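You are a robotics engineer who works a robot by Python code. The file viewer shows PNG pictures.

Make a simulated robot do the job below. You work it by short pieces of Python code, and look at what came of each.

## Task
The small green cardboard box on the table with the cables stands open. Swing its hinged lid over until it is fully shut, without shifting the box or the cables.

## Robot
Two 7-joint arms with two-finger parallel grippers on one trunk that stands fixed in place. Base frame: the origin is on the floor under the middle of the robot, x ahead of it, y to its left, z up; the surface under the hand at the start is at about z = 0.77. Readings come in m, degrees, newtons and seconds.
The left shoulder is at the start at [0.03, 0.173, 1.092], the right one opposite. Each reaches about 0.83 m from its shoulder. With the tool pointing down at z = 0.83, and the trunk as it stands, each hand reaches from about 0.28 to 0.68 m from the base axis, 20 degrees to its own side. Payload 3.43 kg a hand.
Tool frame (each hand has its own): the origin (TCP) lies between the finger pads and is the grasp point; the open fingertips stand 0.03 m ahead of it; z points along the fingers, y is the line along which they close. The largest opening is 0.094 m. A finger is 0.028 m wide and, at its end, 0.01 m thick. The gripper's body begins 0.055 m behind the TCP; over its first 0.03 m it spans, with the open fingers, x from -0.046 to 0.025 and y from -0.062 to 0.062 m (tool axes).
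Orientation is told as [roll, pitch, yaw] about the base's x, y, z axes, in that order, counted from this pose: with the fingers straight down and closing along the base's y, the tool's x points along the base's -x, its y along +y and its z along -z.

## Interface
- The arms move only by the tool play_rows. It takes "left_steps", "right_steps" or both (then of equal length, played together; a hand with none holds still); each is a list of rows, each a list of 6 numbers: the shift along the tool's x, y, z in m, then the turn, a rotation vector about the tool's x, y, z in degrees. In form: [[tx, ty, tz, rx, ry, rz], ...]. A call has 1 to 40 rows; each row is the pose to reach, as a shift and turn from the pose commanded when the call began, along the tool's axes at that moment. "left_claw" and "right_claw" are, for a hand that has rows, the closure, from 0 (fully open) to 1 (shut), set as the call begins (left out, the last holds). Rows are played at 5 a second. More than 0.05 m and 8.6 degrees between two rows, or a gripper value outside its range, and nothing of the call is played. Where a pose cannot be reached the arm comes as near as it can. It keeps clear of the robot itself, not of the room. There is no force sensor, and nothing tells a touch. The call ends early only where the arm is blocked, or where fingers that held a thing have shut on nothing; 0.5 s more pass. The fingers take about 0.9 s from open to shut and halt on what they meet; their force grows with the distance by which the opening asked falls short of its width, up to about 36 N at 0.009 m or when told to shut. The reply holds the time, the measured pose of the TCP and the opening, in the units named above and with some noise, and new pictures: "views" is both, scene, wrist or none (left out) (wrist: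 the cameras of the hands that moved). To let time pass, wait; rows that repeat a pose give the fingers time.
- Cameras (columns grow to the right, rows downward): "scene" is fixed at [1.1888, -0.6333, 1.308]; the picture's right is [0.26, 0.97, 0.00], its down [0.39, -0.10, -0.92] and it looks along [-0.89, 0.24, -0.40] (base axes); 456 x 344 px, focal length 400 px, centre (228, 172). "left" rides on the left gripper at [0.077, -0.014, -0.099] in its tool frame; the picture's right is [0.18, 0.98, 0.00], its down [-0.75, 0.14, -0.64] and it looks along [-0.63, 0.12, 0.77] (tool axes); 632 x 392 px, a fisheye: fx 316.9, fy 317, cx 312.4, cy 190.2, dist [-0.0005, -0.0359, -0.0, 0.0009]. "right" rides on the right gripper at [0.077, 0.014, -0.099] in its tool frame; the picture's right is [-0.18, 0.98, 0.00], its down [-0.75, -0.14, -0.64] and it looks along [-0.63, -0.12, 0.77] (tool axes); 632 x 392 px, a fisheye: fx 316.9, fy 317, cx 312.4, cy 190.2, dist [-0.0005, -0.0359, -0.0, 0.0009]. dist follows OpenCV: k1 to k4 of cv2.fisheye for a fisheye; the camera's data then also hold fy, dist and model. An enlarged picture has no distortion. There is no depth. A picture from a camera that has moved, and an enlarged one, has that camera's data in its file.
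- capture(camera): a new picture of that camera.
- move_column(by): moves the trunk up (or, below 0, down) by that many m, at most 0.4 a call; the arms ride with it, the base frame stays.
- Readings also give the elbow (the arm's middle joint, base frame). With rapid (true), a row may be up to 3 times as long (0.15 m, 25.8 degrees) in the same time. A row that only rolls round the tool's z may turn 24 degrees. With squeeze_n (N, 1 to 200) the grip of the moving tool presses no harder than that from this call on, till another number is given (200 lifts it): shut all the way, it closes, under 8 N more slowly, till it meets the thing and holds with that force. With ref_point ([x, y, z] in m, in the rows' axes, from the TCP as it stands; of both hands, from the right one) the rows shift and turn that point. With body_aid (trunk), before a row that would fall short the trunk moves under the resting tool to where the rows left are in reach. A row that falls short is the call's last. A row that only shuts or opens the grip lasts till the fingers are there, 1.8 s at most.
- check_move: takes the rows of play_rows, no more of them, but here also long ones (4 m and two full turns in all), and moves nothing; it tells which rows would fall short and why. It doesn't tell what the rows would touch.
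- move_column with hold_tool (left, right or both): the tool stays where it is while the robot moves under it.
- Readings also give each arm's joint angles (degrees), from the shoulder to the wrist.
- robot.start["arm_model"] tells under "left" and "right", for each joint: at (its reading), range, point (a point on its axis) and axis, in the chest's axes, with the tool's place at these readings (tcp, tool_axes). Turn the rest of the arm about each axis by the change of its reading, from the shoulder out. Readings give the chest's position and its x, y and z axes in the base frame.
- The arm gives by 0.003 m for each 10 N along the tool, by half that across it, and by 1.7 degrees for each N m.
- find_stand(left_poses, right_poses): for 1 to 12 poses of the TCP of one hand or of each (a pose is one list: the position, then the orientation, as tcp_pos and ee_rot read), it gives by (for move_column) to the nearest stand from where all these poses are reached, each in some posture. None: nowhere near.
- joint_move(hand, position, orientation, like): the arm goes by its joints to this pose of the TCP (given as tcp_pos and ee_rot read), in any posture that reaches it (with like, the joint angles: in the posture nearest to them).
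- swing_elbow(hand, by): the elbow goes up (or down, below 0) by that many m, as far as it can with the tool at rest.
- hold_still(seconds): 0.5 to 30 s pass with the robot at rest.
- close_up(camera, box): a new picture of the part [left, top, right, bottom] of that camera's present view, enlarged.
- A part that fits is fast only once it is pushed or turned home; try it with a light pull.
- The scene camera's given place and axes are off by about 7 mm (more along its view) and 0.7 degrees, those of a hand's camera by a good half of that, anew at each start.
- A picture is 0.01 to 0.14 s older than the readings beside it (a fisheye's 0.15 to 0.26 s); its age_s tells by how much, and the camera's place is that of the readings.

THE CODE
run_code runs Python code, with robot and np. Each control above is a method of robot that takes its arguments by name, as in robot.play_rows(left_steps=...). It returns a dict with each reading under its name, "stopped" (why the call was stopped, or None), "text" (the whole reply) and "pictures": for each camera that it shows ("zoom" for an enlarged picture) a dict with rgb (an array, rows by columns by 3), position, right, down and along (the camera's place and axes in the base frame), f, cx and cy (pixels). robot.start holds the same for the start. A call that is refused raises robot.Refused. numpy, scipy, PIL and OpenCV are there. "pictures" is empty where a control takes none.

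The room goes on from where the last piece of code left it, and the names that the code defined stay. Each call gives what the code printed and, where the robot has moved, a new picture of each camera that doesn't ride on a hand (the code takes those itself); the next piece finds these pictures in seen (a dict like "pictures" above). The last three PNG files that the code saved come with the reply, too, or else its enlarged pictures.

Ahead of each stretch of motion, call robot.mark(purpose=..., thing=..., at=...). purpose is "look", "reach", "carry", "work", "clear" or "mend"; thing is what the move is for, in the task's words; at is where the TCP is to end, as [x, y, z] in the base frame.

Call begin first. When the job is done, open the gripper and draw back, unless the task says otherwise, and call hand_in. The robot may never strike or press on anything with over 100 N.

Request:
begin()

```text
The code runs in /workdir/runs/start0.
time: 0.0
left_tcp_pos: [0.4295, -0.0163, 1.1932]
left_ee_rot: [0.0, 0.0, 0.0]
left_finger_gap: 0.0939
left_joint angles: [-34.3, 30.0, 1.6, 74.1, -17.0, 88.1, 38.2]
left_elbow: [0.1865, 0.1625, 1.3755]
right_tcp_pos: [0.3765, -0.4718, 1.115]
right_ee_rot: [0.0, 0.0, 0.1]
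right_finger_gap: 0.0939
right_joint angles: [29.9, 11.9, -0.4, 83.3, -17.8, 75.1, -27.2]
right_elbow: [0.1157, -0.3283, 1.3638]
trunk travel left (down, up): [-0.208, 0.202]
chest position: [-0.0004, 0.0005, 1.0915]
chest axes: [[1.0, 0.0, 0.0], [0.0, 1.0, 0.0], [0.0, 0.0, 1.0]]
at 0 s; pictures: scene
```

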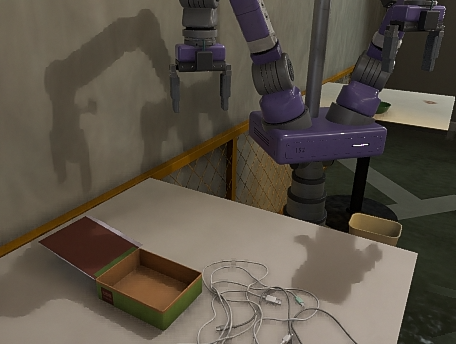

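```python
from PIL import Image
import os
print(robot.start.keys())
print(robot.start['text'])
def save(p,name,scale=1):
    im=Image.fromarray(p['rgb'])
    if scale!=1: im=im.resize((int(im.width*scale),int(im.height*scale)),Image.LANCZOS)
    im.save(name)
z=robot.close_up(camera='scene',box=[20,190,240,344])
print(z.keys(), {k:v for k,v in z['pictures']['zoom'].items() if k!='rgb'}, z['pictures']['zoom']['rgb'].shape)
Z0=z['pictures']['zoom']
save(Z0,'z0.png')
L0=robot.capture(camera='left')['pictures']['left'];save(L0,'l0.png',1.5)
R0=robot.capture(camera='right')['pictures']['right'];save(R0,'r0.png',1.5)
print({k:v for k,v in R0.items() if k!='rgb'})
print(robot.start['arm_model'])
```

```text
dict_keys(['stopped', 'text', 'time', 'left_tcp_pos', 'left_ee_rot', 'left_finger_gap', 'left_joint angles', 'left_elbow', 'right_tcp_pos', 'right_ee_rot', 'right_finger_gap', 'right_joint angles', 'right_elbow', 'trunk travel left (down, up)', 'chest position', 'chest axes', 'pictures', 'arm_model'])
time: 0.0
left_tcp_pos: [0.4295, -0.0163, 1.1932]
left_ee_rot: [0.0, 0.0, 0.0]
left_finger_gap: 0.0939
left_joint angles: [-34.3, 30.0, 1.6, 74.1, -17.0, 88.1, 38.2]
left_elbow: [0.1865, 0.1625, 1.3755]
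right_tcp_pos: [0.3765, -0.4718, 1.115]
right_ee_rot: [0.0, 0.0, 0.1]
right_finger_gap: 0.0939
right_joint angles: [29.9, 11.9, -0.4, 83.3, -17.8, 75.1, -27.2]
right_elbow: [0.1157, -0.3283, 1.3638]
trunk travel left (down, up): [-0.208, 0.202]
chest position: [-0.0004, 0.0005, 1.0915]
chest axes: [[1.0, 0.0, 0.0], [0.0, 1.0, 0.0], [0.0, 0.0, 1.0]]
dict_keys(['stopped', 'text', '2.07 times; it has an f, cx and cy of its own', 'pictures']) {'position': array([ 1.1888, -0.6333,  1.308 ]), 'right': array([0.2598, 0.9657, 0.    ]), 'down': array([ 0.3852, -0.1036, -0.917 ]), 'along': array([-0.8855,  0.2382, -0.3989]), 'f': 828.1, 'cx': 431.1, 'cy': -12.5, 'age_s': 0.044} (344, 456, 3)
{'position': array([ 0.2984, -0.4571,  1.2142]), 'right': array([1.841e-01, 9.829e-01, 3.000e-04]), 'down': array([ 0.7542, -0.1415,  0.6411]), 'along': array([ 0.6302, -0.1178, -0.7674]), 'f': 316.9, 'cx': 312.4, 'cy': 190.2, 'fy': 317.0, 'dist': array([-0.0005, -0.0359, -0.    ,  0.0009]), 'model': 'fisheye', 'age_s': 0.209}
{'left': {'at': [-34.32, 30.05, 1.6, 74.05, -16.96, 88.06, 38.19], 'range': [[-129.0, 129.0], [-84.0, 118.0], [-147.0, 147.0], [2.0, 147.0], [-164.0, 164.0], [-115.0, 115.0], [-172.0, 172.0]], 'point': [[0.03, 0.1192, -0.1485], [0.03, 0.1734, 0.0], [0.07, 0.1765, 0.088], [0.1881, 0.1605, 0.2829], [0.2702, 0.1091, 0.3136], [0.4292, -0.016, 0.3068], [0.4292, -0.016, 0.2368]], 'axis': [[0.0, 0.3429, 0.9394], [0.5639, 0.7758, -0.2832], [-0.4135, -0.0316, -0.91], [0.5837, 0.7578, -0.2916], [-0.7855, 0.6179, 0.0336], [0.6183, 0.786, 0.0], [-0.0001, 0.0001, 1.0]], 'slides': [False, False, False, False, False, False, False], 'tcp': [0.4292, -0.016, 0.1018], 'tool_axes': [[-1.0, 0.0, -0.0001], [0.0, 1.0, -0.0001], [0.0001, -0.0001, -1.0]]}, 'right': {'at': [29.92, 11.86, -0.43, 83.3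, -17.75, 75.1, -27.21], 'range': [[-129.0, 129.0], [-84.0, 118.0], [-147.0, 147.0], [2.0, 147.0], [-164.0, 164.0], [-115.0, 115.0], [-172.0, 172.0]], 'point': [[0.03, -0.1192, -0.1485], [0.03, -0.1734, 0.0], [0.0472, -0.2152, 0.0855], [0.1174, -0.3267, 0.2722], [0.202, -0.3823, 0.2804], [0.376, -0.4717, 0.2284], [0.376, -0.4718, 0.1584]], 'axis': [[0.0, 0.3429, -0.9394], [0.4988, 0.8142, 0.2972], [0.1781, -0.4319, 0.8842], [0.5051, 0.8113, 0.2945], [0.8595, -0.4418, -0.257], [0.4572, 0.8894, -0.0001], [0.0, -0.0002, -1.0]], 'slides': [False, False, False, False, False, False, False], 'tcp': [0.376, -0.4718, 0.0234], 'tool_axes': [[-1.0, -0.0001, 0.0], [-0.0001, 1.0, -0.0002], [0.0, -0.0002, -1.0]]}}
at 0 s; pictures: z0.png, l0.png, r0.png
```

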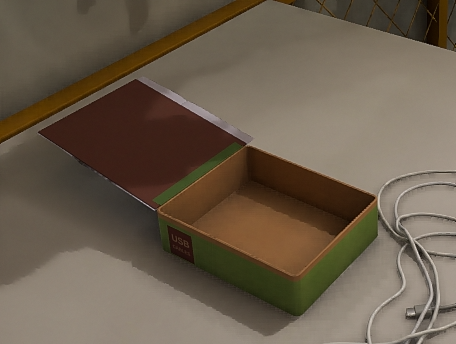

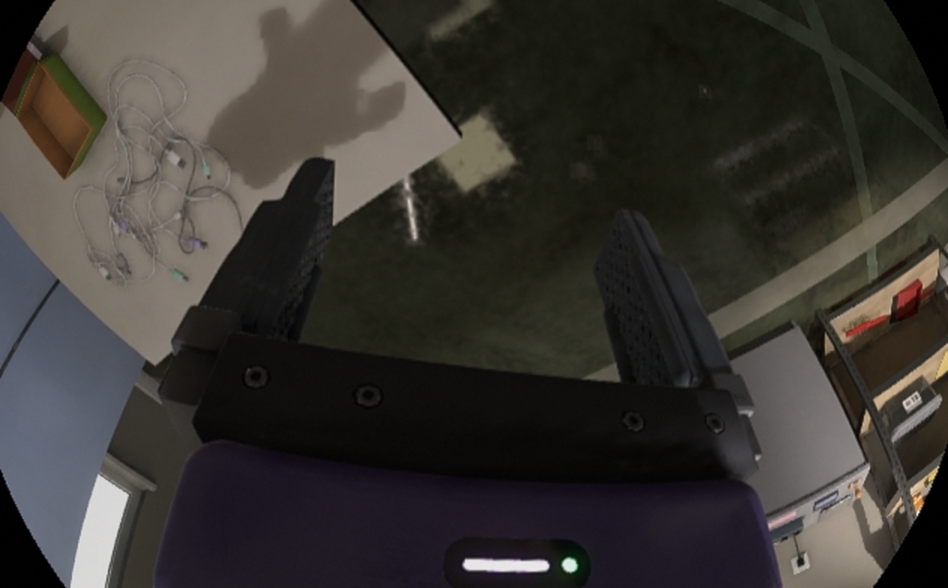

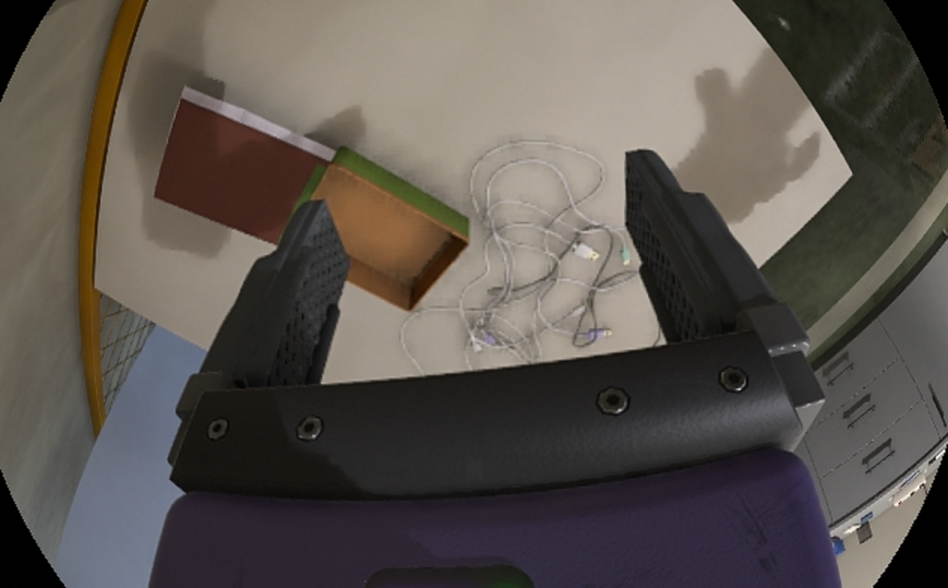

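```python
def cu(cam,box):
    return robot.close_up(camera=cam,box=box)['pictures']['zoom']
Z1=cu('scene',[30,205,150,295]);save(Z1,'z1.png',2)
Z2=cu('scene',[85,240,210,335]);save(Z2,'z2.png',2)
ZR=cu('right',[80,40,330,220]);save(ZR,'zr.png',2)
for p in (Z1,Z2,ZR): print({k:v for k,v in p.items() if k!='rgb'},p['rgb'].shape)
```

```text
{'position': array([ 1.1888, -0.6333,  1.308 ]), 'right': array([0.2598, 0.9657, 0.    ]), 'down': array([ 0.3852, -0.1036, -0.917 ]), 'along': array([-0.8855,  0.2382, -0.3989]), 'f': 1518.1, 'cx': 752.4, 'cy': -124.4, 'age_s': 0.044} (344, 456, 3)
{'position': array([ 1.1888, -0.6333,  1.308 ]), 'right': array([0.2598, 0.9657, 0.    ]), 'down': array([ 0.3852, -0.1036, -0.917 ]), 'along': array([-0.8855,  0.2382, -0.3989]), 'f': 1446.6, 'cx': 519.5, 'cy': -246.2, 'age_s': 0.044} (344, 456, 3)
{'position': array([ 0.2984, -0.4571,  1.2142]), 'right': array([1.841e-01, 9.829e-01, 3.000e-04]), 'down': array([ 0.7542, -0.1415,  0.6411]), 'along': array([ 0.6302, -0.1178, -0.7674]), 'f': 572.0, 'cx': 597.3, 'cy': 475.0, 'age_s': 0.209} (632, 632, 3)
at 0 s; pictures: z1.png, z2.png, zr.png
```

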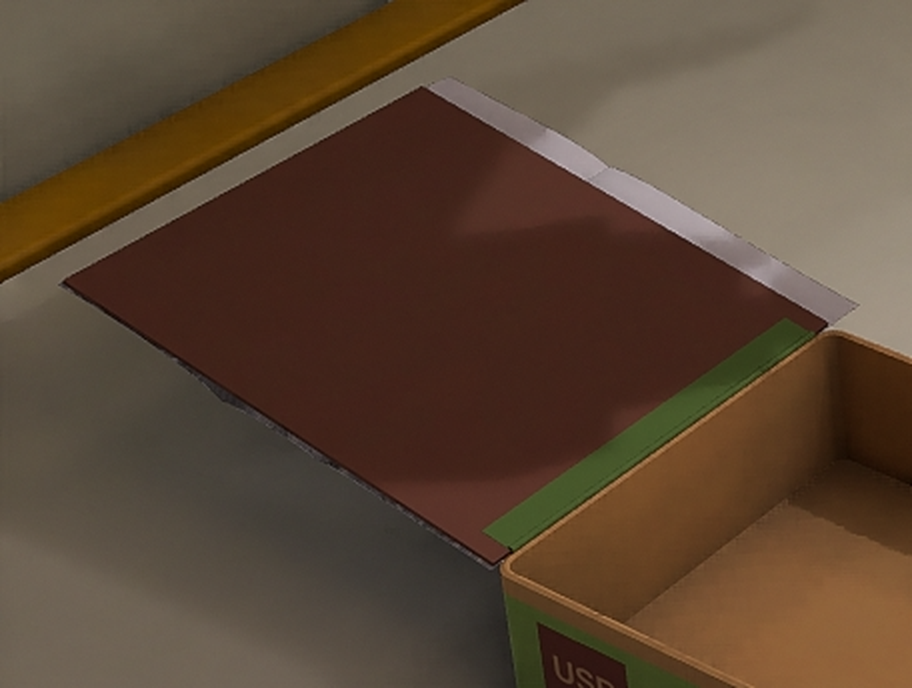

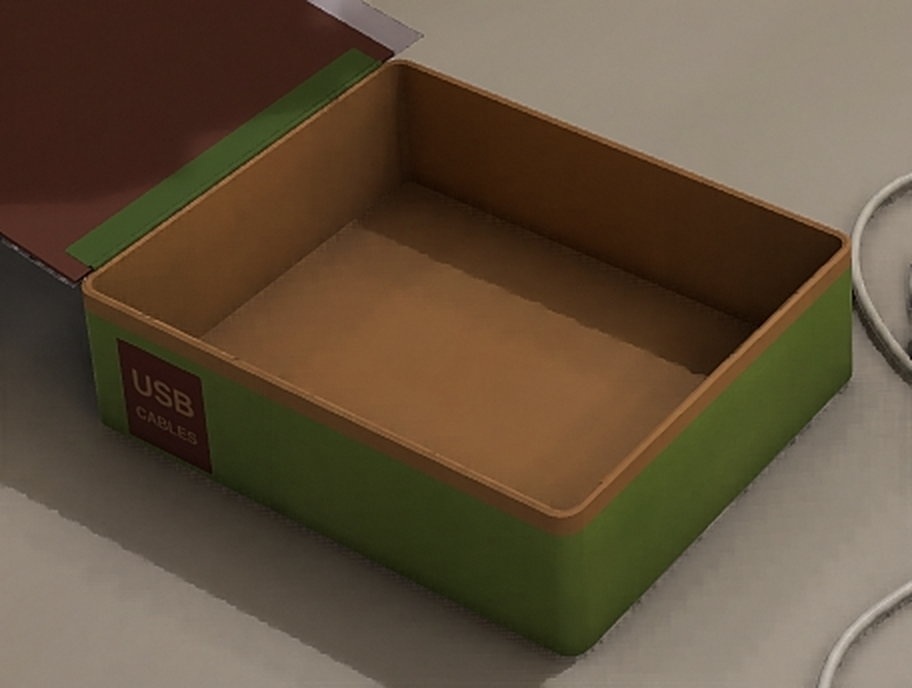

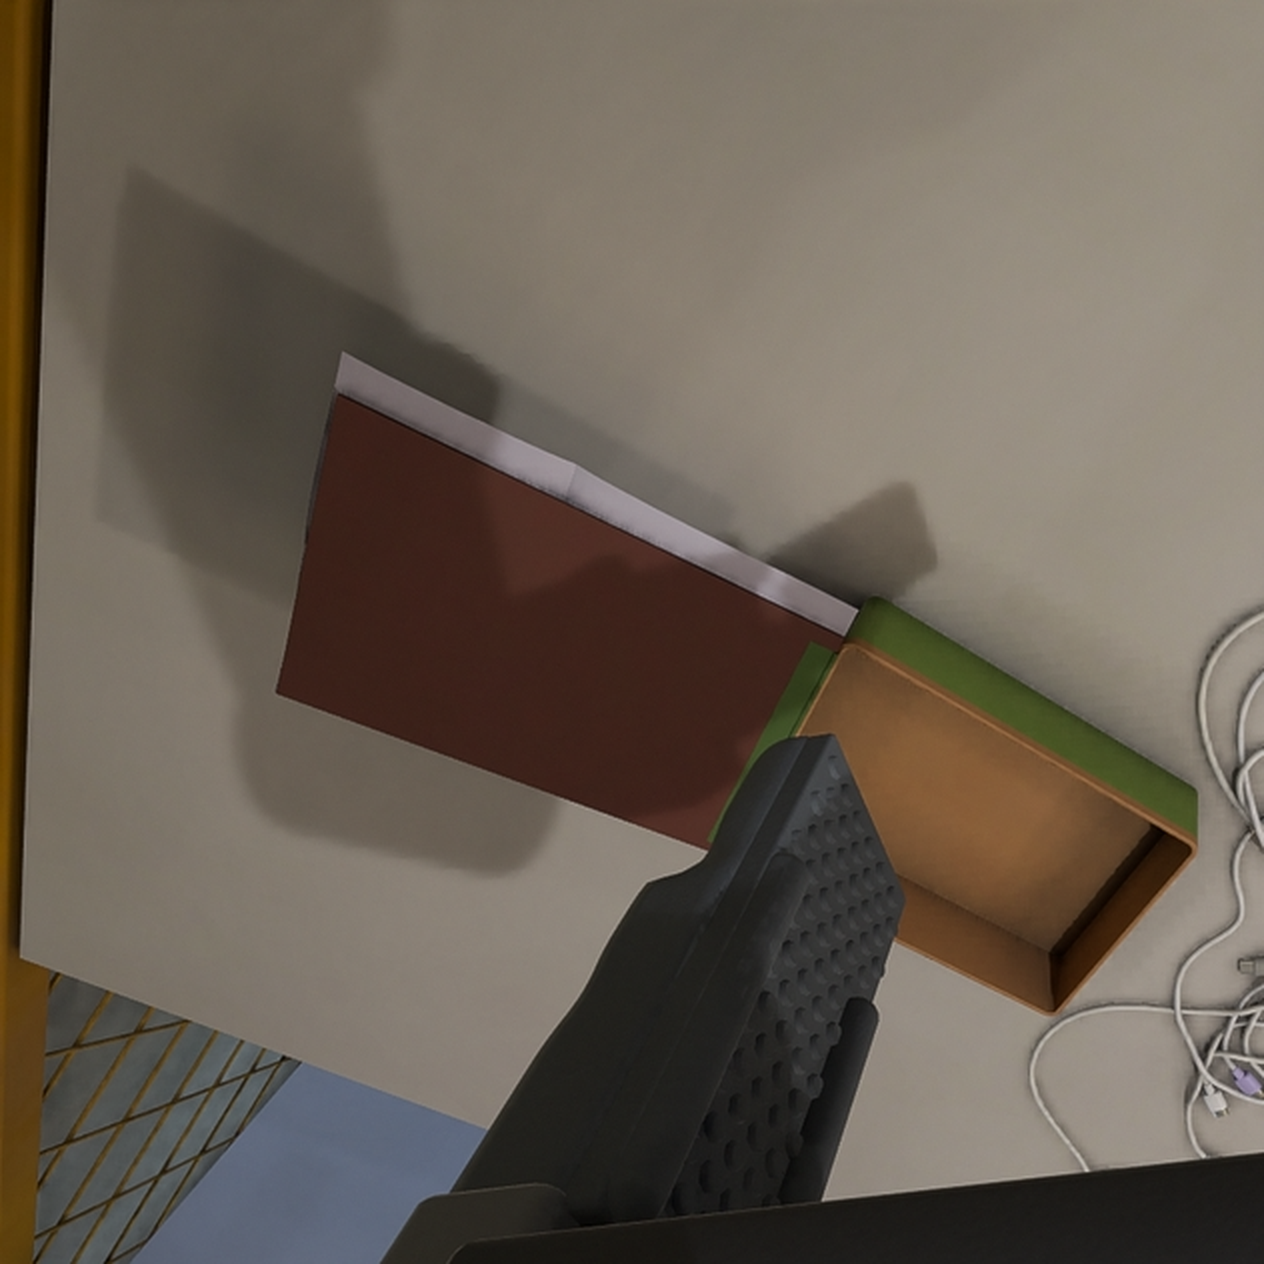

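```python
np.set_printoptions(precision=4,suppress=True)
def ray(p,u,v,s=1):
    u=(u+0.5)/s-0.5;v=(v+0.5)/s-0.5
    x=(u-p['cx'])/p['f'];y=(v-p['cy'])/p.get('fy',p['f'])
    if p.get('model')=='fisheye':
        import cv2
        K=np.array([[p['f'],0,p['cx']],[0,p['fy'],p['cy']],[0,0,1]])
        x,y=cv2.fisheye.undistortPoints(np.array([[[u,v]]],float),K,np.array(p['dist']))[0,0]
    d=p['right']*x+p['down']*y+p['along']
    return np.array(p['position']),d/np.linalg.norm(d)
def tri(*rs):
    A=np.zeros((3,3));b=np.zeros(3)
    for o,d in rs:
        M=np.eye(3)-np.outer(d,d);A+=M;b+=M@o
    X=np.linalg.solve(A,b)
    return X,[round(float(np.linalg.norm(np.cross(X-o,d))),4) for o,d in rs]
def onz(r,z):
    o,d=r;return o+d*(z-o[2])/d[2]
pts={
'lid_near':(ray(Z1,423,87,2),ray(ZR,338,393,2)),
'lid_far':(ray(Z1,63,282,2),ray(ZR,277,692,2)),
'paper_near':(ray(Z1,451,77,2),ray(ZR,343,351,2)),
'lid_hinge_near':(ray(Z1,828,325,2),ray(ZR,844,638,2)),
'box_hinge_near':(ray(Z2,398,58,2),ray(ZR,848,640,2)),
'box_front_near':(ray(Z2,855,237,2),ray(ZR,1200,847,2)),
'box_front_far':(ray(Z2,567,524,2),ray(ZR,1052,1018,2)),
'box_front_near_bot':(ray(Z2,853,378,2),ray(ZR,1199,790,2)),
}
P={}
for k,v in pts.items():
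    P[k],e=tri(*v);print(k,P[k],e)
zt=P['box_front_far'][2]
print('hinge far',onz(ray(Z2,79,285,2),zt))
print('bottom far',onz(ray(Z2,573,660,2),0.77),onz(ray(Z2,102,422,2),0.77))
S0=robot.start['pictures']['scene']
for uv in [(150,178),(417,253),(0,258),(399,343)]: print('table',onz(ray(S0,*uv),0.77))
for uv in [(50,0),(21,958),(485,1130)]: print('table r',onz(ray(ZR,*uv,2),0.77))
ZL=cu('left',[0,0,140,140]);save(ZL,'zl.png',1.5)
ZS=cu('scene',[0,0,300,280]);save(ZS,'zs.png',2)
save(S0,'s0.png',2.5)
```

```text
lid_near [ 0.3395 -0.7334  0.8483] [0.0085, 0.0085]
lid_far [ 0.4241 -0.8209  0.8472] [0.0089, 0.0089]
paper_near [ 0.3298 -0.7262  0.8455] [0.0083, 0.0083]
lid_hinge_near [ 0.4514 -0.6238  0.8204] [0.0072, 0.0072]
box_hinge_near [ 0.4526 -0.6229  0.8198] [0.0072, 0.0072]
box_front_near [ 0.5661 -0.511   0.82  ] [0.0058, 0.0058]
box_front_far [ 0.652 -0.598  0.818] [0.0055, 0.0055]
box_front_near_bot [ 0.567  -0.5122  0.7736] [0.0066, 0.0066]
hinge far [ 0.5292 -0.717   0.818 ]
bottom far [ 0.6437 -0.6043  0.77  ] [ 0.5262 -0.7173  0.77  ]
table [-0.0242 -0.5706  0.77  ]
table [ 0.5591 -0.0132  0.77  ]
table [ 0.3309 -0.9358  0.77  ]
table [ 0.7745 -0.2205  0.77  ]
table r [ 0.2367 -0.7933  0.77  ]
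table r [ 0.558  -1.1131  0.77  ]
table r [ 0.7208 -0.9566  0.77  ]
at 0 s; pictures: zl.png, zs.png, s0.png
```

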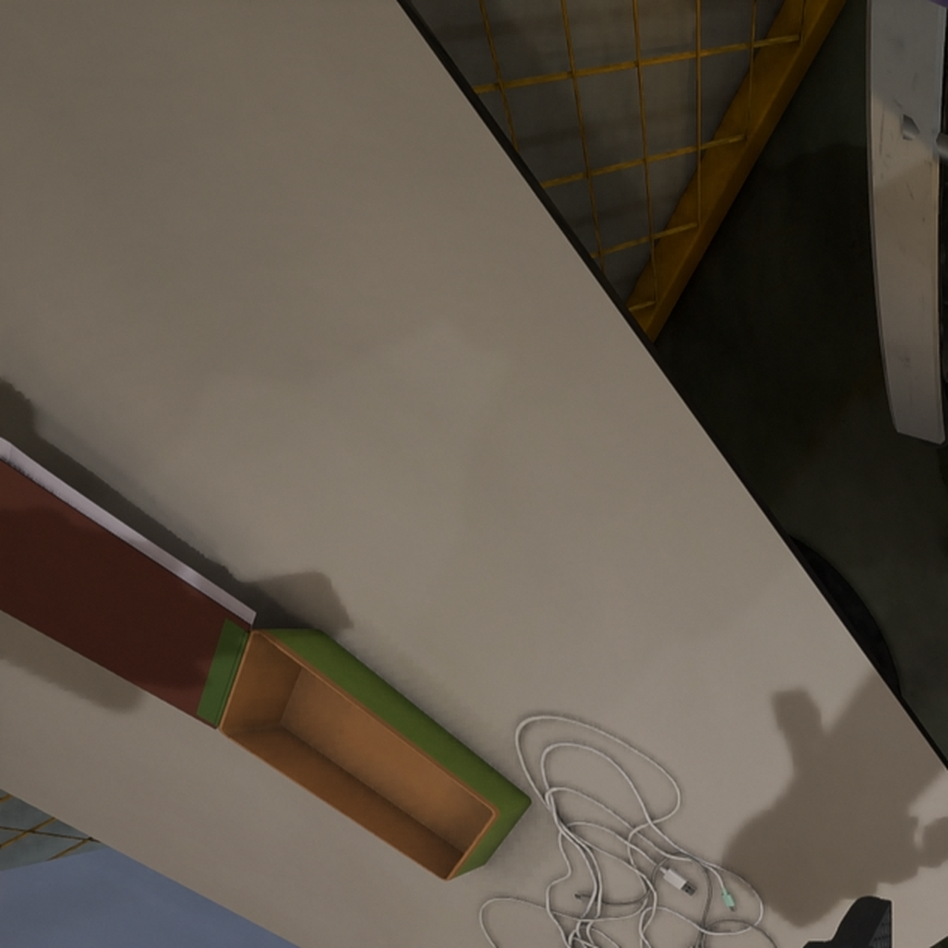

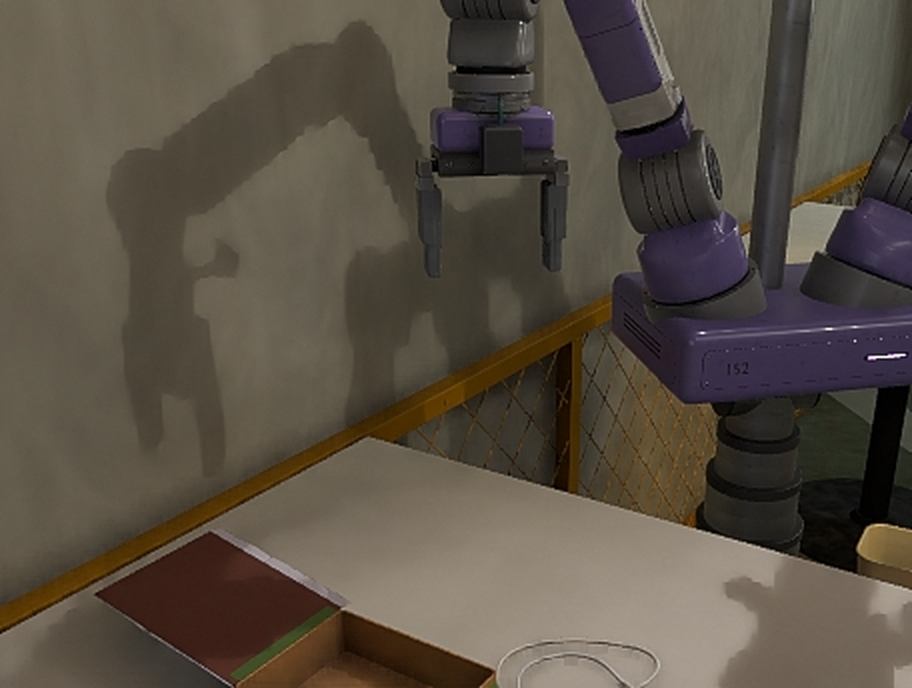

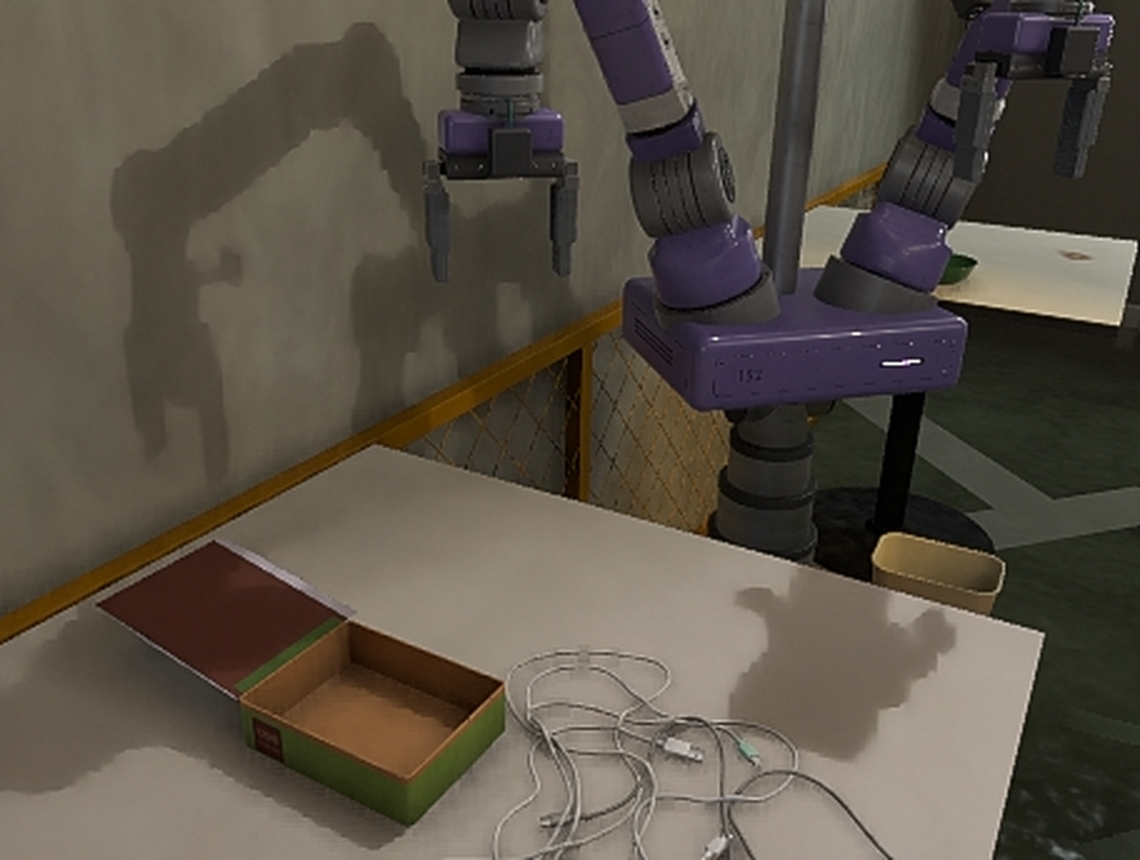

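```python
F1=cu('scene',[160,60,240,120]);save(F1,'f1.png',2)
F2=cu('scene',[370,15,450,75]);save(F2,'f2.png',2)
F3=cu('right',[180,70,480,250]);save(F3,'f3.png',2)
```

```text
at 0 s; pictures: f1.png, f2.png, f3.png
```

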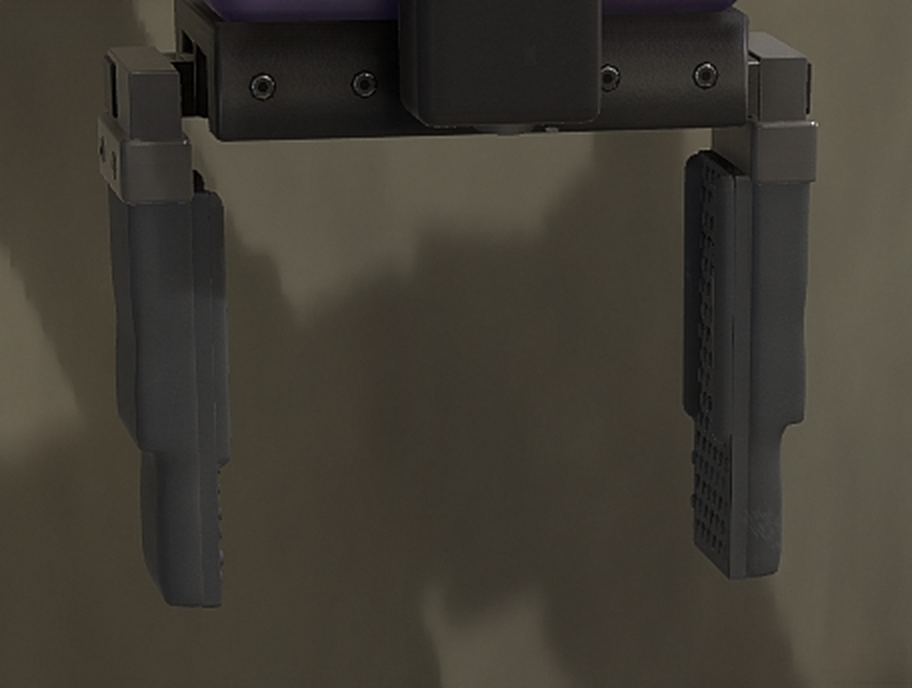

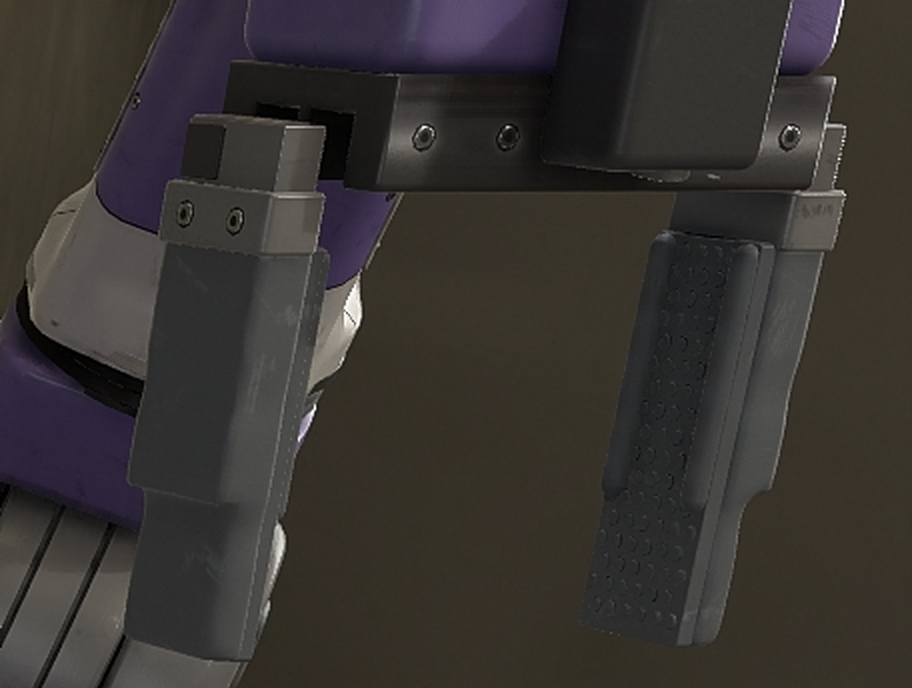

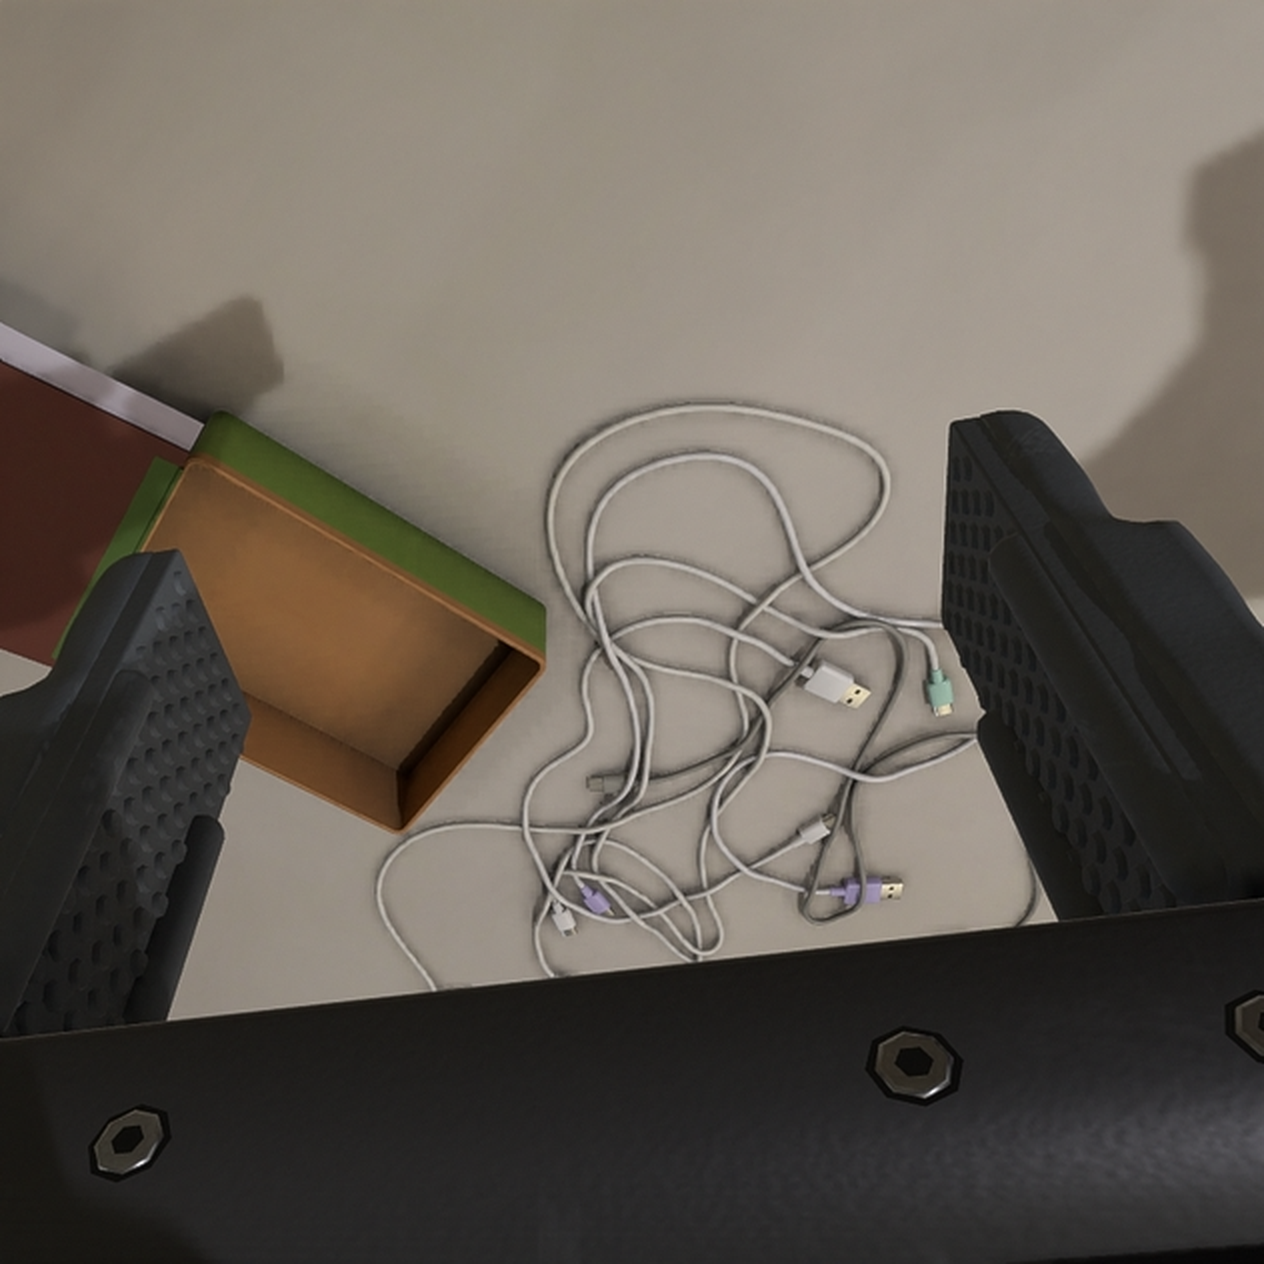

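```python
from scipy.spatial.transform import Rotation as Rot, Slerp
from scipy.optimize import least_squares
RD=np.diag([-1.,1,-1])
def pose(r,h='right'):
    return np.array(r[h+'_tcp_pos']),Rot.from_euler('xyz',r[h+'_ee_rot'],degrees=True).as_matrix()@RD
def eul(R): return Rot.from_matrix(R@RD).as_euler('xyz',degrees=True)
def proj(p,X,s=1,c=np.zeros(6)):
    M=np.array([p['right'],p['down'],p['along']])
    q=M@(np.array(X)-p['position'])
    q=Rot.from_rotvec(c[3:]).apply(q-c[:3])
    x,y=q[0]/q[2],q[1]/q[2]
    if p.get('model')=='fisheye':
        r=np.hypot(q[0],q[1]);th=np.arctan2(r,q[2]);k=p['dist']
        td=th*(1+k[0]*th**2+k[1]*th**4+k[2]*th**6+k[3]*th**8);x,y=q[0]/r*td,q[1]/r*td
    return (np.array([x*p['f']+p['cx'],y*p.get('fy',p['f'])+p['cy']])+0.5)*s-0.5
pr,Rr=pose(robot.start);pl,Rl=pose(robot.start,'left')
UP=np.array([0,0,1.])
def model(x):
    H=x[18:21];yaw,L,W,Ht,phi,LL=x[21:27]
    a=np.array([np.cos(yaw),np.sin(yaw),0]);b=np.cross(UP,a)
    return H,a,b,L,W,Ht,phi,LL
def pt(x,name):
    H,a,b,L,W,Ht,phi,LL=model(x)
    u=b*np.cos(phi)+UP*np.sin(phi)
    return {'hn':H,'hf':H+a*W,'fn':H+b*L,'ff':H+b*L+a*W,'fnb':H+b*L-UP*Ht,'ffb':H+b*L+a*W-UP*Ht,'hfb':H+a*W-UP*Ht,'hnb':H-UP*Ht,'ln':H+u*LL+a*x[27],'lf':H+u*LL+a*(W-x[27]),'pn':x[28:31],'ph':x[31:34],'tc':np.r_[x[34:36],H[2]-Ht]}[name]
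obs=[(0,Z1,2,'ln',(423,87)),(1,ZR,2,'ln',(338,393)),(0,Z1,2,'lf',(63,282)),(1,ZR,2,'lf',(277,692)),
(0,Z1,2,'pn',(451,77)),(1,ZR,2,'pn',(343,351)),(0,Z1,2,'ph',(859,305)),(1,ZR,2,'ph',(859,609)),(2,ZL,1.5,'ph',(255,612)),
(0,Z2,2,'hn',(397,56)),(1,ZR,2,'hn',(846,638)),(2,ZL,1.5,'hn',(254,628)),
(0,Z2,2,'fn',(855,237)),(1,ZR,2,'fn',(1201,847)),(2,ZL,1.5,'fn',(501,811)),
(0,Z2,2,'ff',(567,524)),(1,ZR,2,'ff',(1052,1018)),(2,ZL,1.5,'ff',(448,881)),
(0,Z2,2,'hf',(78,285)),(2,ZL,1.5,'hf',(218,730)),
(0,Z2,2,'fnb',(856,376)),(1,ZR,2,'fnb',(1201,790)),(2,ZL,1.5,'fnb',(533,800)),(0,Z2,2,'ffb',(573,662)),(0,Z2,2,'hfb',(99,421)),(1,ZR,2,'hnb',(871,593)),
(0,S0,2.5,'tc',(1045,633)),(1,R0,1.5,'tc',(852,174)),(2,L0,1.5,'tc',(461,138)),
]
fix=[(0,F1,2,pr+Rr@[-0.014,-0.047,0.03],(221,606)),(0,F1,2,pr+Rr@[-0.014,0.047,0.03],(730,578)),(0,F1,2,pr+Rr@[0.014,0.047,0.03],(695,546)),
(0,F2,2,pl+Rl@[-0.014,-0.047,0.03],(254,659)),(0,F2,2,pl+Rl@[-0.014,0.047,0.03],(677,646)),(0,F2,2,pl+Rl@[0.014,0.047,0.03],(580,625)),
(1,F3,2,pr+Rr@[0.014,-0.047,0.03],(178,549)),(1,F3,2,pr+Rr@[0.014,0.047,0.03],(949,422)),(1,F3,2,pr+Rr@[-0.014,-0.047,0.03],(251,715)),(1,F3,2,pr+Rr@[-0.014,0.047,0.03],(942,625))]
def res(x,verbose=False):
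    r=[]
    for ci,p,s,n,uv in obs+fix:
        X=pt(x,n) if isinstance(n,str) else n
        d=np.linalg.norm(X-p['position'])
        e=(proj(p,X,s,x[ci*6:ci*6+6])-uv)/s/p['f']*d
        if verbose: print(ci,n,np.round(e*1000,1))
        r+=list(e/(0.002 if isinstance(n,str) and n=='tc' else 0.001))
    for ci,(sp,sr) in enumerate([(0.007,0.7),(0.004,0.4),(0.004,0.4)]):
        r+=list(x[ci*6:ci*6+3]/sp)+list(x[ci*6+3:ci*6+6]/np.radians(sr))
    r.append((x[20]-x[24]-0.77)/0.005)
    return np.array(r)
x0=np.r_[np.zeros(18),0.4526,-0.6229,0.82,np.radians(-45),0.16,0.122,0.047,np.radians(170),0.16,0,P['paper_near'],0.445,-0.615,0.82,0.559,-0.013]
sol=least_squares(res,x0,x_scale=0.01);X=sol.x;res(X,True)
print(X[:18].reshape(3,6)*[1000,1000,1000,57.3,57.3,57.3]);print(model(X),np.degrees(X[[21,25]]),X[27:])
```

```text
0 ln [0.4 0.5]
1 ln [-0. -0.]
0 lf [ 0.4 -0. ]
1 lf [-0.5  0.2]
0 pn [0.2 0.1]
1 pn [-0.1  0.1]
0 ph [ 0.1 -0.3]
1 ph [-0.5 -0. ]
2 ph [0.1 0. ]
0 hn [0.  0.9]
1 hn [0.1 0.2]
2 hn [ 0.2 -1.8]
0 fn [0.3 1.8]
1 fn [-0.2 -0.1]
2 fn [-3.6  1.8]
0 ff [-0.2 -0.3]
1 ff [ 0.8 -0.7]
2 ff [-0.   0.7]
0 hf [-0.2  0.6]
2 hf [1.  0.4]
0 fnb [ 0.3 -1.3]
1 fnb [-0.   1.1]
2 fnb [ 1.6 -0.7]
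0 ffb [ 0.5 -0.1]
0 hfb [-0.9 -1. ]
1 hnb [ 0.5 -0.5]
0 tc [-0.8  1.3]
1 tc [0.3 0.3]
2 tc [ 0.8 -0.4]
0 [ 0.3906 -0.5188  1.085 ] [ 0.7 -0.2]
0 [ 0.3904 -0.4248  1.085 ] [-0.8  0.1]
0 [ 0.3624 -0.4248  1.085 ] [-1.2 -1. ]
0 [ 0.4435 -0.0633  1.1632] [1.  0.3]
0 [0.4435 0.0307 1.1632] [0.  0.2]
0 [0.4155 0.0307 1.1632] [-0.5 -0.4]
1 [ 0.3626 -0.5188  1.085 ] [ 0.4 -0.1]
1 [ 0.3624 -0.4248  1.085 ] [-0.5 -0.3]
1 [ 0.3906 -0.5188  1.085 ] [0.8 0.9]
1 [ 0.3904 -0.4248  1.085 ] [-0.7 -0.6]
[[ -2.4487   4.1808  -4.4883   0.1253  -0.5196   0.8798]
 [ -2.3587   1.4171   1.3872   0.1299   0.2299   0.3932]
 [ -6.1406   0.9055 -10.9925   0.5874  -0.1189  -0.3352]]
(array([ 0.4577, -0.624 ,  0.8137]), array([ 0.698 , -0.7161,  0.    ]), array([ 0.7161,  0.698 , -0.    ]), np.float64(0.16205050920326036), np.float64(0.12177351823942702), np.float64(0.04302216193442466), np.float64(2.9631135520805763), np.float64(0.16099858734500982)) [-45.7355 169.7739] [-0.0002  0.3343 -0.7273  0.8397  0.4474 -0.6154  0.8142  0.5666 -0.003 ]
at 0 s; pictures: none, as the robot has not moved
```

```python
H,a,b,L,W,Ht,phi0,LL=model(X)
AM=robot.start['arm_model']['right']
def fk(q,chest=np.array(robot.start['chest position'])):
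    R=np.eye(3);t=np.zeros(3);pts=[]
    for i in range(7):
        p=np.array(AM['point'][i]);ax=np.array(AM['axis'][i]);ax=ax/np.linalg.norm(ax)
        pts.append(R@p+t+chest)
        Ri=Rot.from_rotvec(ax*np.radians(q[i]-AM['at'][i])).as_matrix()
        t=t+R@(p-Ri@p);R=R@Ri
    return R@np.array(AM['tcp'])+t+chest,R@np.array(AM['tool_axes']).T,pts
rng=np.array(AM['range'])
def ik(p,R,q0,w=1e-4):
    def f(q):
        pp,RR,_=fk(q)
        return np.r_[(pp-p)*10,Rot.from_matrix(RR@R.T).as_rotvec(),(q-q0)*w]
    s=least_squares(f,np.clip(q0,rng[:,0]+.1,rng[:,1]-.1),bounds=(rng[:,0],rng[:,1]))
    return s.x,np.linalg.norm(s.fun[:6])
def B(p): return np.array([(p-H)@a,(p-H)@b,p[2]])
def fork(phi,r=0.135,da=0.0,dn=0.0,pitch=20,back=0.0):
    f=np.radians(phi);u=b*np.cos(f)+UP*np.sin(f);n=-b*np.sin(f)+UP*np.cos(f)
    z=a*np.cos(np.radians(pitch))-UP*np.sin(np.radians(pitch))
    x=-u-(-u@z)*z;x/=np.linalg.norm(x);y=np.cross(z,x)
    return H+u*r+a*da+n*dn-z*back,np.c_[x,y,z]
def rows(poses,cur):
    p0,R0_=cur
    return [list(map(float,np.r_[R0_.T@(p-p0),Rot.from_matrix(R0_.T@R).as_rotvec(degrees=True)])) for p,R in poses]
def interp(A,Bp,n):
    sl=Slerp([0,1],Rot.from_matrix([A[1],Bp[1]]))
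    return [(A[0]+(Bp[0]-A[0])*t,sl(t).as_matrix()) for t in np.linspace(0,1,n+1)[1:]]
cur=(pr,Rr)
pre=fork(170,back=0.08)
print(pre[0],eul(pre[1]),rows([pre],cur))
path=interp(cur,pre,18)+[fork(170)]+[fork(f) for f in range(160,0,-10)]
q=np.array(AM['at'])
for p,R in path:
    q,e=ik(p,R,q);print(np.round(q),round(e,4),B(fk(q)[2][3]),B(fk(q)[2][5]))
c=robot.check_move(right_steps=rows(path,cur));print(c)
```

```text
[ 0.31   -0.6629  0.8645] [  69.7493   -8.836  -132.492 ] [[0.06681680108532527, -0.19101873801450864, 0.25050980758656116, -25.193507768890782, -80.49969296919765, 107.53764034468766]]
[ 33.  11.  -2.  86. -13.  69. -26.] 0.0 [-0.455  -0.0433  1.3649] [-0.169   0.0235  1.3054]
[ 35.  10.  -3.  90.  -9.  62. -25.] 0.0 [-0.4591 -0.0498  1.366 ] [-0.1737 -0.      1.2894]
[ 38.   9.  -4.  93.  -4.  56. -25.] 0.0 [-0.4621 -0.0555  1.3665] [-0.1796 -0.0223  1.2722]
[ 41.   9.  -5.  96.   3.  49. -26.] 0.0 [-0.4638 -0.0606  1.3663] [-0.1866 -0.0431  1.2536]
[ 44.   9.  -5.  99.  10.  43. -29.] 0.0 [-0.4638 -0.0652  1.3651] [-0.1944 -0.0621  1.2339]
[ 48.   9.  -5. 102.  19.  38. -33.] 0.0 [-0.4623 -0.07    1.3629] [-0.2028 -0.0794  1.2131]
[ 52.  10.  -4. 105.  29.  33. -39.] 0.0 [-0.4591 -0.0754  1.3594] [-0.2117 -0.0947  1.1914]
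[ 57.  11.  -2. 107.  43.  29. -48.] 0.0 [-0.4545 -0.0821  1.3543] [-0.2206 -0.1079  1.1688]
[ 62.  13.   1. 110.  58.  26. -59.] 0.0001 [-0.4489 -0.0903  1.3476] [-0.2294 -0.1191  1.1455]
[ 67.  15.   4. 111.  76.  25. -72.] 0.0001 [-0.442  -0.099   1.3393] [-0.2379 -0.1281  1.1218]
[ 69.  17.   4. 113.  94.  27. -85.] 0.0001 [-0.4334 -0.106   1.3296] [-0.2458 -0.135   1.0977]
[ 69.  20.   3. 114. 109.  30. -95.] 0.0 [-0.4232 -0.1113  1.3184] [-0.2529 -0.1398  1.0734]
[  69.   23.    2.  115.  121.   35. -101.] 0.0 [-0.412  -0.1159  1.3055] [-0.2589 -0.1427  1.0492]
[  70.   27.    1.  115.  130.   40. -105.] 0.0 [-0.4006 -0.1205  1.2908] [-0.2638 -0.1437  1.0252]
[  70.   30.    1.  114.  138.   45. -106.] 0.0 [-0.3896 -0.1252  1.2745] [-0.2672 -0.1431  1.0016]
[  71.   34.    1.  114.  144.   50. -106.] 0.0 [-0.3793 -0.1298  1.2569] [-0.2691 -0.1409  0.9785]
[  71.   38.    2.  112.  150.   54. -105.] 0.0 [-0.37   -0.1341  1.2384] [-0.2693 -0.1375  0.9561]
[  72.   41.    3.  111.  156.   58. -104.] 0.0 [-0.3619 -0.138   1.2191] [-0.2678 -0.133   0.9346]
[  69.   51.    4.   90.  157.   47. -102.] 0.0 [-0.3377 -0.1275  1.1694] [-0.1926 -0.133   0.9073]
[  66.   47.    1.   93.  158.   47. -110.] 0.0 [-0.3392 -0.1159  1.1912] [-0.1926 -0.1269  0.93  ]
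[  62.   44.   -2.   96.  160.   47. -118.] 0.0 [-0.3414 -0.1026  1.2111] [-0.1926 -0.117   0.9513]
[  57.   41.   -5.   98.  162.   46. -127.] 0.0 [-0.344  -0.0877  1.2288] [-0.1926 -0.1035  0.9706]
[  49.   39.  -13.  100.  164.   46. -133.] 0.0001 [-0.3442 -0.0608  1.2445] [-0.1926 -0.0869  0.9872]
[  20.   49.  -52.  102.  164.   51. -116.] 0.0028 [-0.3347  0.0522  1.2359] [-0.1925 -0.0681  1.0011]
[   8.   61.  -71.  103.  164.   53. -107.] 0.0143 [-0.3418  0.1268  1.2046] [-0.1918 -0.0481  1.013 ]
[   1.   72.  -83.  104.  164.   53. -102.] 0.0242 [-0.3559  0.1782  1.1666] [-0.1909 -0.0255  1.0214]
[ -3.  85. -93. 104. 164.  54. -96.] 0.0303 [-0.3752  0.2178  1.1137] [-0.1903 -0.0007  1.025 ]
[  -4.   98. -104.  104.  164.   54.  -90.] 0.0317 [-0.3977  0.2392  1.0506] [-0.1902  0.0248  1.0232]
[  -2.  111. -115.  104.  164.   53.  -83.] 0.0282 [-0.4201  0.2397  0.9868] [-0.1907  0.0491  1.0158]
[  -2.  118. -120.  103.  164.   51.  -85.] 0.0217 [-0.4356  0.2371  0.9566] [-0.1913  0.0703  1.0044]
[  -5.  118. -117.  101.  164.   47.  -97.] 0.0212 [-0.4448  0.2461  0.9597] [-0.1912  0.0894  0.9909]
[  -7.  118. -114.   99.  164.   43. -108.] 0.0279 [-0.4523  0.2525  0.9617] [-0.1907  0.1068  0.9754]
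[  -8.  118. -111.   97.  164.   39. -118.] 0.0409 [-0.4574  0.2564  0.9626] [-0.1898  0.1217  0.9584]
[  -9.  118. -108.   94.  164.   35. -129.] 0.0594 [-0.4601  0.258   0.9622] [-0.1883  0.1337  0.9403]
[  -9.  118. -106.   91.  164.   32. -139.] 0.0824 [-0.4603  0.2574  0.9608] [-0.1864  0.1422  0.9215]
{'stopped': None, 'text': 'every row is in reach', 'every row is in reach': '', 'pictures': {}}
at 0 s; pictures: scene
```

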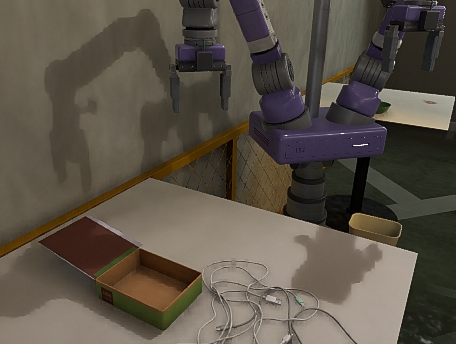

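```python
q0=np.array(AM['at'])
pre=fork(170,back=0.085)
for seed in ([50,40,-15,110,0,-58,80],[60,40,0,110,-10,-58,80],[72,41,3,111,-24,-58,76]):
    q1,e=ik(*pre,np.array(seed,float));print(np.round(q1),e,B(fk(q1)[2][3]))
q1,e=ik(*pre,np.array([66,40,0,110,-15,-58,80.]))
for t in np.linspace(0,1,9):
    p,R,pts=fk(q0+(q1-q0)*t);print(round(t,2),B(p),B(pts[3]),B(pts[5]))
q=q1
for p,R in [fork(170)]+[fork(f) for f in range(160,0,-10)]:
    q,e=ik(p,R,q);print(np.round(q),round(e,4),B(fk(q)[2][3]),B(fk(q)[2][5]),'cam',B(p+R@[0.077,0.014,-0.099]))
print('table edge',[B(onz(ray(ZR,*uv,2),0.77)) for uv in [(50,0),(21,958)]])
W1=cu('right',[0,0,200,330]);save(W1,'w1.png',1.3)
```

```text
[ 57.  42. -16. 112. -23. -63.  87.] 2.8125973556302174e-05 [-0.3427 -0.09    1.2244]
[ 66.  41.  -5. 112. -24. -60.  80.] 1.5603997335344206e-05 [-0.3548 -0.1196  1.2241]
[ 72.  41.   3. 112. -24. -59.  76.] 4.7352591629054865e-07 [-0.3634 -0.1382  1.2218]
0.0 [-0.1666  0.0478  1.1149] [-0.451  -0.0361  1.3637] [-0.1667  0.0478  1.3199]
0.12 [-0.1238  0.0356  1.0621] [-0.4327 -0.0383  1.3509] [-0.1539  0.0301  1.2648]
0.25 [-0.089   0.0182  1.014 ] [-0.4155 -0.0433  1.3364] [-0.1488  0.0085  1.2099]
0.38 [-0.0633 -0.003   0.9716] [-0.3998 -0.0513  1.3204] [-0.1515 -0.0159  1.1562]
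0.5 [-0.0471 -0.0268  0.9356] [-0.386  -0.0619  1.3029] [-0.1621 -0.0416  1.1047]
0.62 [-0.0408 -0.0523  0.9067] [-0.3746 -0.075   1.2843] [-0.1802 -0.0674  1.0563]
0.75 [-0.0442 -0.0789  0.8854] [-0.3658 -0.0902  1.2647] [-0.2052 -0.0919  1.0117]
0.88 [-0.0573 -0.1059  0.8719] [-0.3601 -0.1073  1.2444] [-0.2363 -0.1141  0.9715]
1.0 [-0.0799 -0.1329  0.8662] [-0.3576 -0.1257  1.2235] [-0.2725 -0.1329  0.9363]
[ 65.  51.  -1.  90. -23. -48.  82.] 0.0 [-0.3328 -0.1154  1.1715] [-0.1927 -0.1329  0.9072] cam [-0.0926 -0.0547  0.8721]
[ 62.  47.  -4.  93. -22. -48.  74.] 0.0 [-0.3347 -0.1038  1.1928] [-0.1927 -0.1268  0.9299] cam [-0.097  -0.0495  0.8828]
[ 58.  44.  -7.  96. -20. -48.  66.] 0.0 [-0.3374 -0.0905  1.2123] [-0.1927 -0.1169  0.9512] cam [-0.1014 -0.0426  0.8921]
[ 54.  41. -11.  98. -19. -47.  57.] 0.0 [-0.3406 -0.0757  1.2297] [-0.1927 -0.1034  0.9705] cam [-0.1056 -0.0343  0.8999]
[ 49.  39. -14. 100. -16. -46.  47.] 0.0 [-0.3439 -0.0595  1.2445] [-0.1927 -0.0867  0.9872] cam [-0.1095 -0.025   0.9058]
[ 43.  38. -18. 102. -13. -46.  37.] 0.0 [-0.347  -0.0422  1.2563] [-0.1927 -0.0675  1.0007] cam [-0.113  -0.0153  0.9097]
[ 37.  37. -21. 103. -10. -45.  26.] 0.0 [-0.3495 -0.0234  1.265 ] [-0.1927 -0.0461  1.0106] cam [-0.1159 -0.0053  0.9117]
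[ 31.  37. -25. 104.  -6. -45.  16.] 0.0 [-0.3513 -0.003   1.2702] [-0.1927 -0.0234  1.0167] cam [-0.118   0.0045  0.9118]
[ 25.  39. -29. 105.  -3. -45.   6.] 0.0 [-0.3523  0.0193  1.2717] [-0.1927  0.      1.0188] cam [-0.1194  0.014   0.9102]
[ 20.  41. -33. 105.   1. -45.  -4.] 0.0 [-0.3528  0.0437  1.2692] [-0.1927  0.0235  1.0167] cam [-0.1198  0.023   0.907 ]
[ 14.  44. -37. 104.   4. -45. -13.] 0.0 [-0.3532  0.0698  1.2626] [-0.1927  0.0462  1.0106] cam [-0.1193  0.0314  0.9022]
[ 10.  48. -41. 103.   8. -44. -21.] 0.0 [-0.354   0.0969  1.2516] [-0.1927  0.0675  1.0007] cam [-0.118   0.0391  0.8959]
[  6.  53. -44. 101.  10. -44. -28.] 0.0 [-0.3554  0.1238  1.2361] [-0.1927  0.0868  0.9872] cam [-0.1159  0.0459  0.8882]
[  3.  58. -47.  99.  13. -44. -34.] 0.0 [-0.3577  0.1492  1.2165] [-0.1927  0.1035  0.9705] cam [-0.1131  0.0516  0.8792]
[  1.  64. -50.  97.  15. -43. -41.] 0.0 [-0.3608  0.1719  1.1932] [-0.1927  0.117   0.9513] cam [-0.1098  0.0559  0.869 ]
[ -0.  70. -53.  94.  18. -42. -46.] 0.0 [-0.3646  0.191   1.1669] [-0.1927  0.1269  0.9299] cam [-0.1061  0.0585  0.8579]
[ -1.  76. -56.  92.  20. -42. -52.] 0.0 [-0.3688  0.2057  1.1385] [-0.1927  0.133   0.9072] cam [-0.1021  0.0593  0.8462]
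table edge [array([-0.033 , -0.2764,  0.77  ]), array([ 0.4203, -0.2695,  0.77  ])]
at 0 s; pictures: w1.png
```

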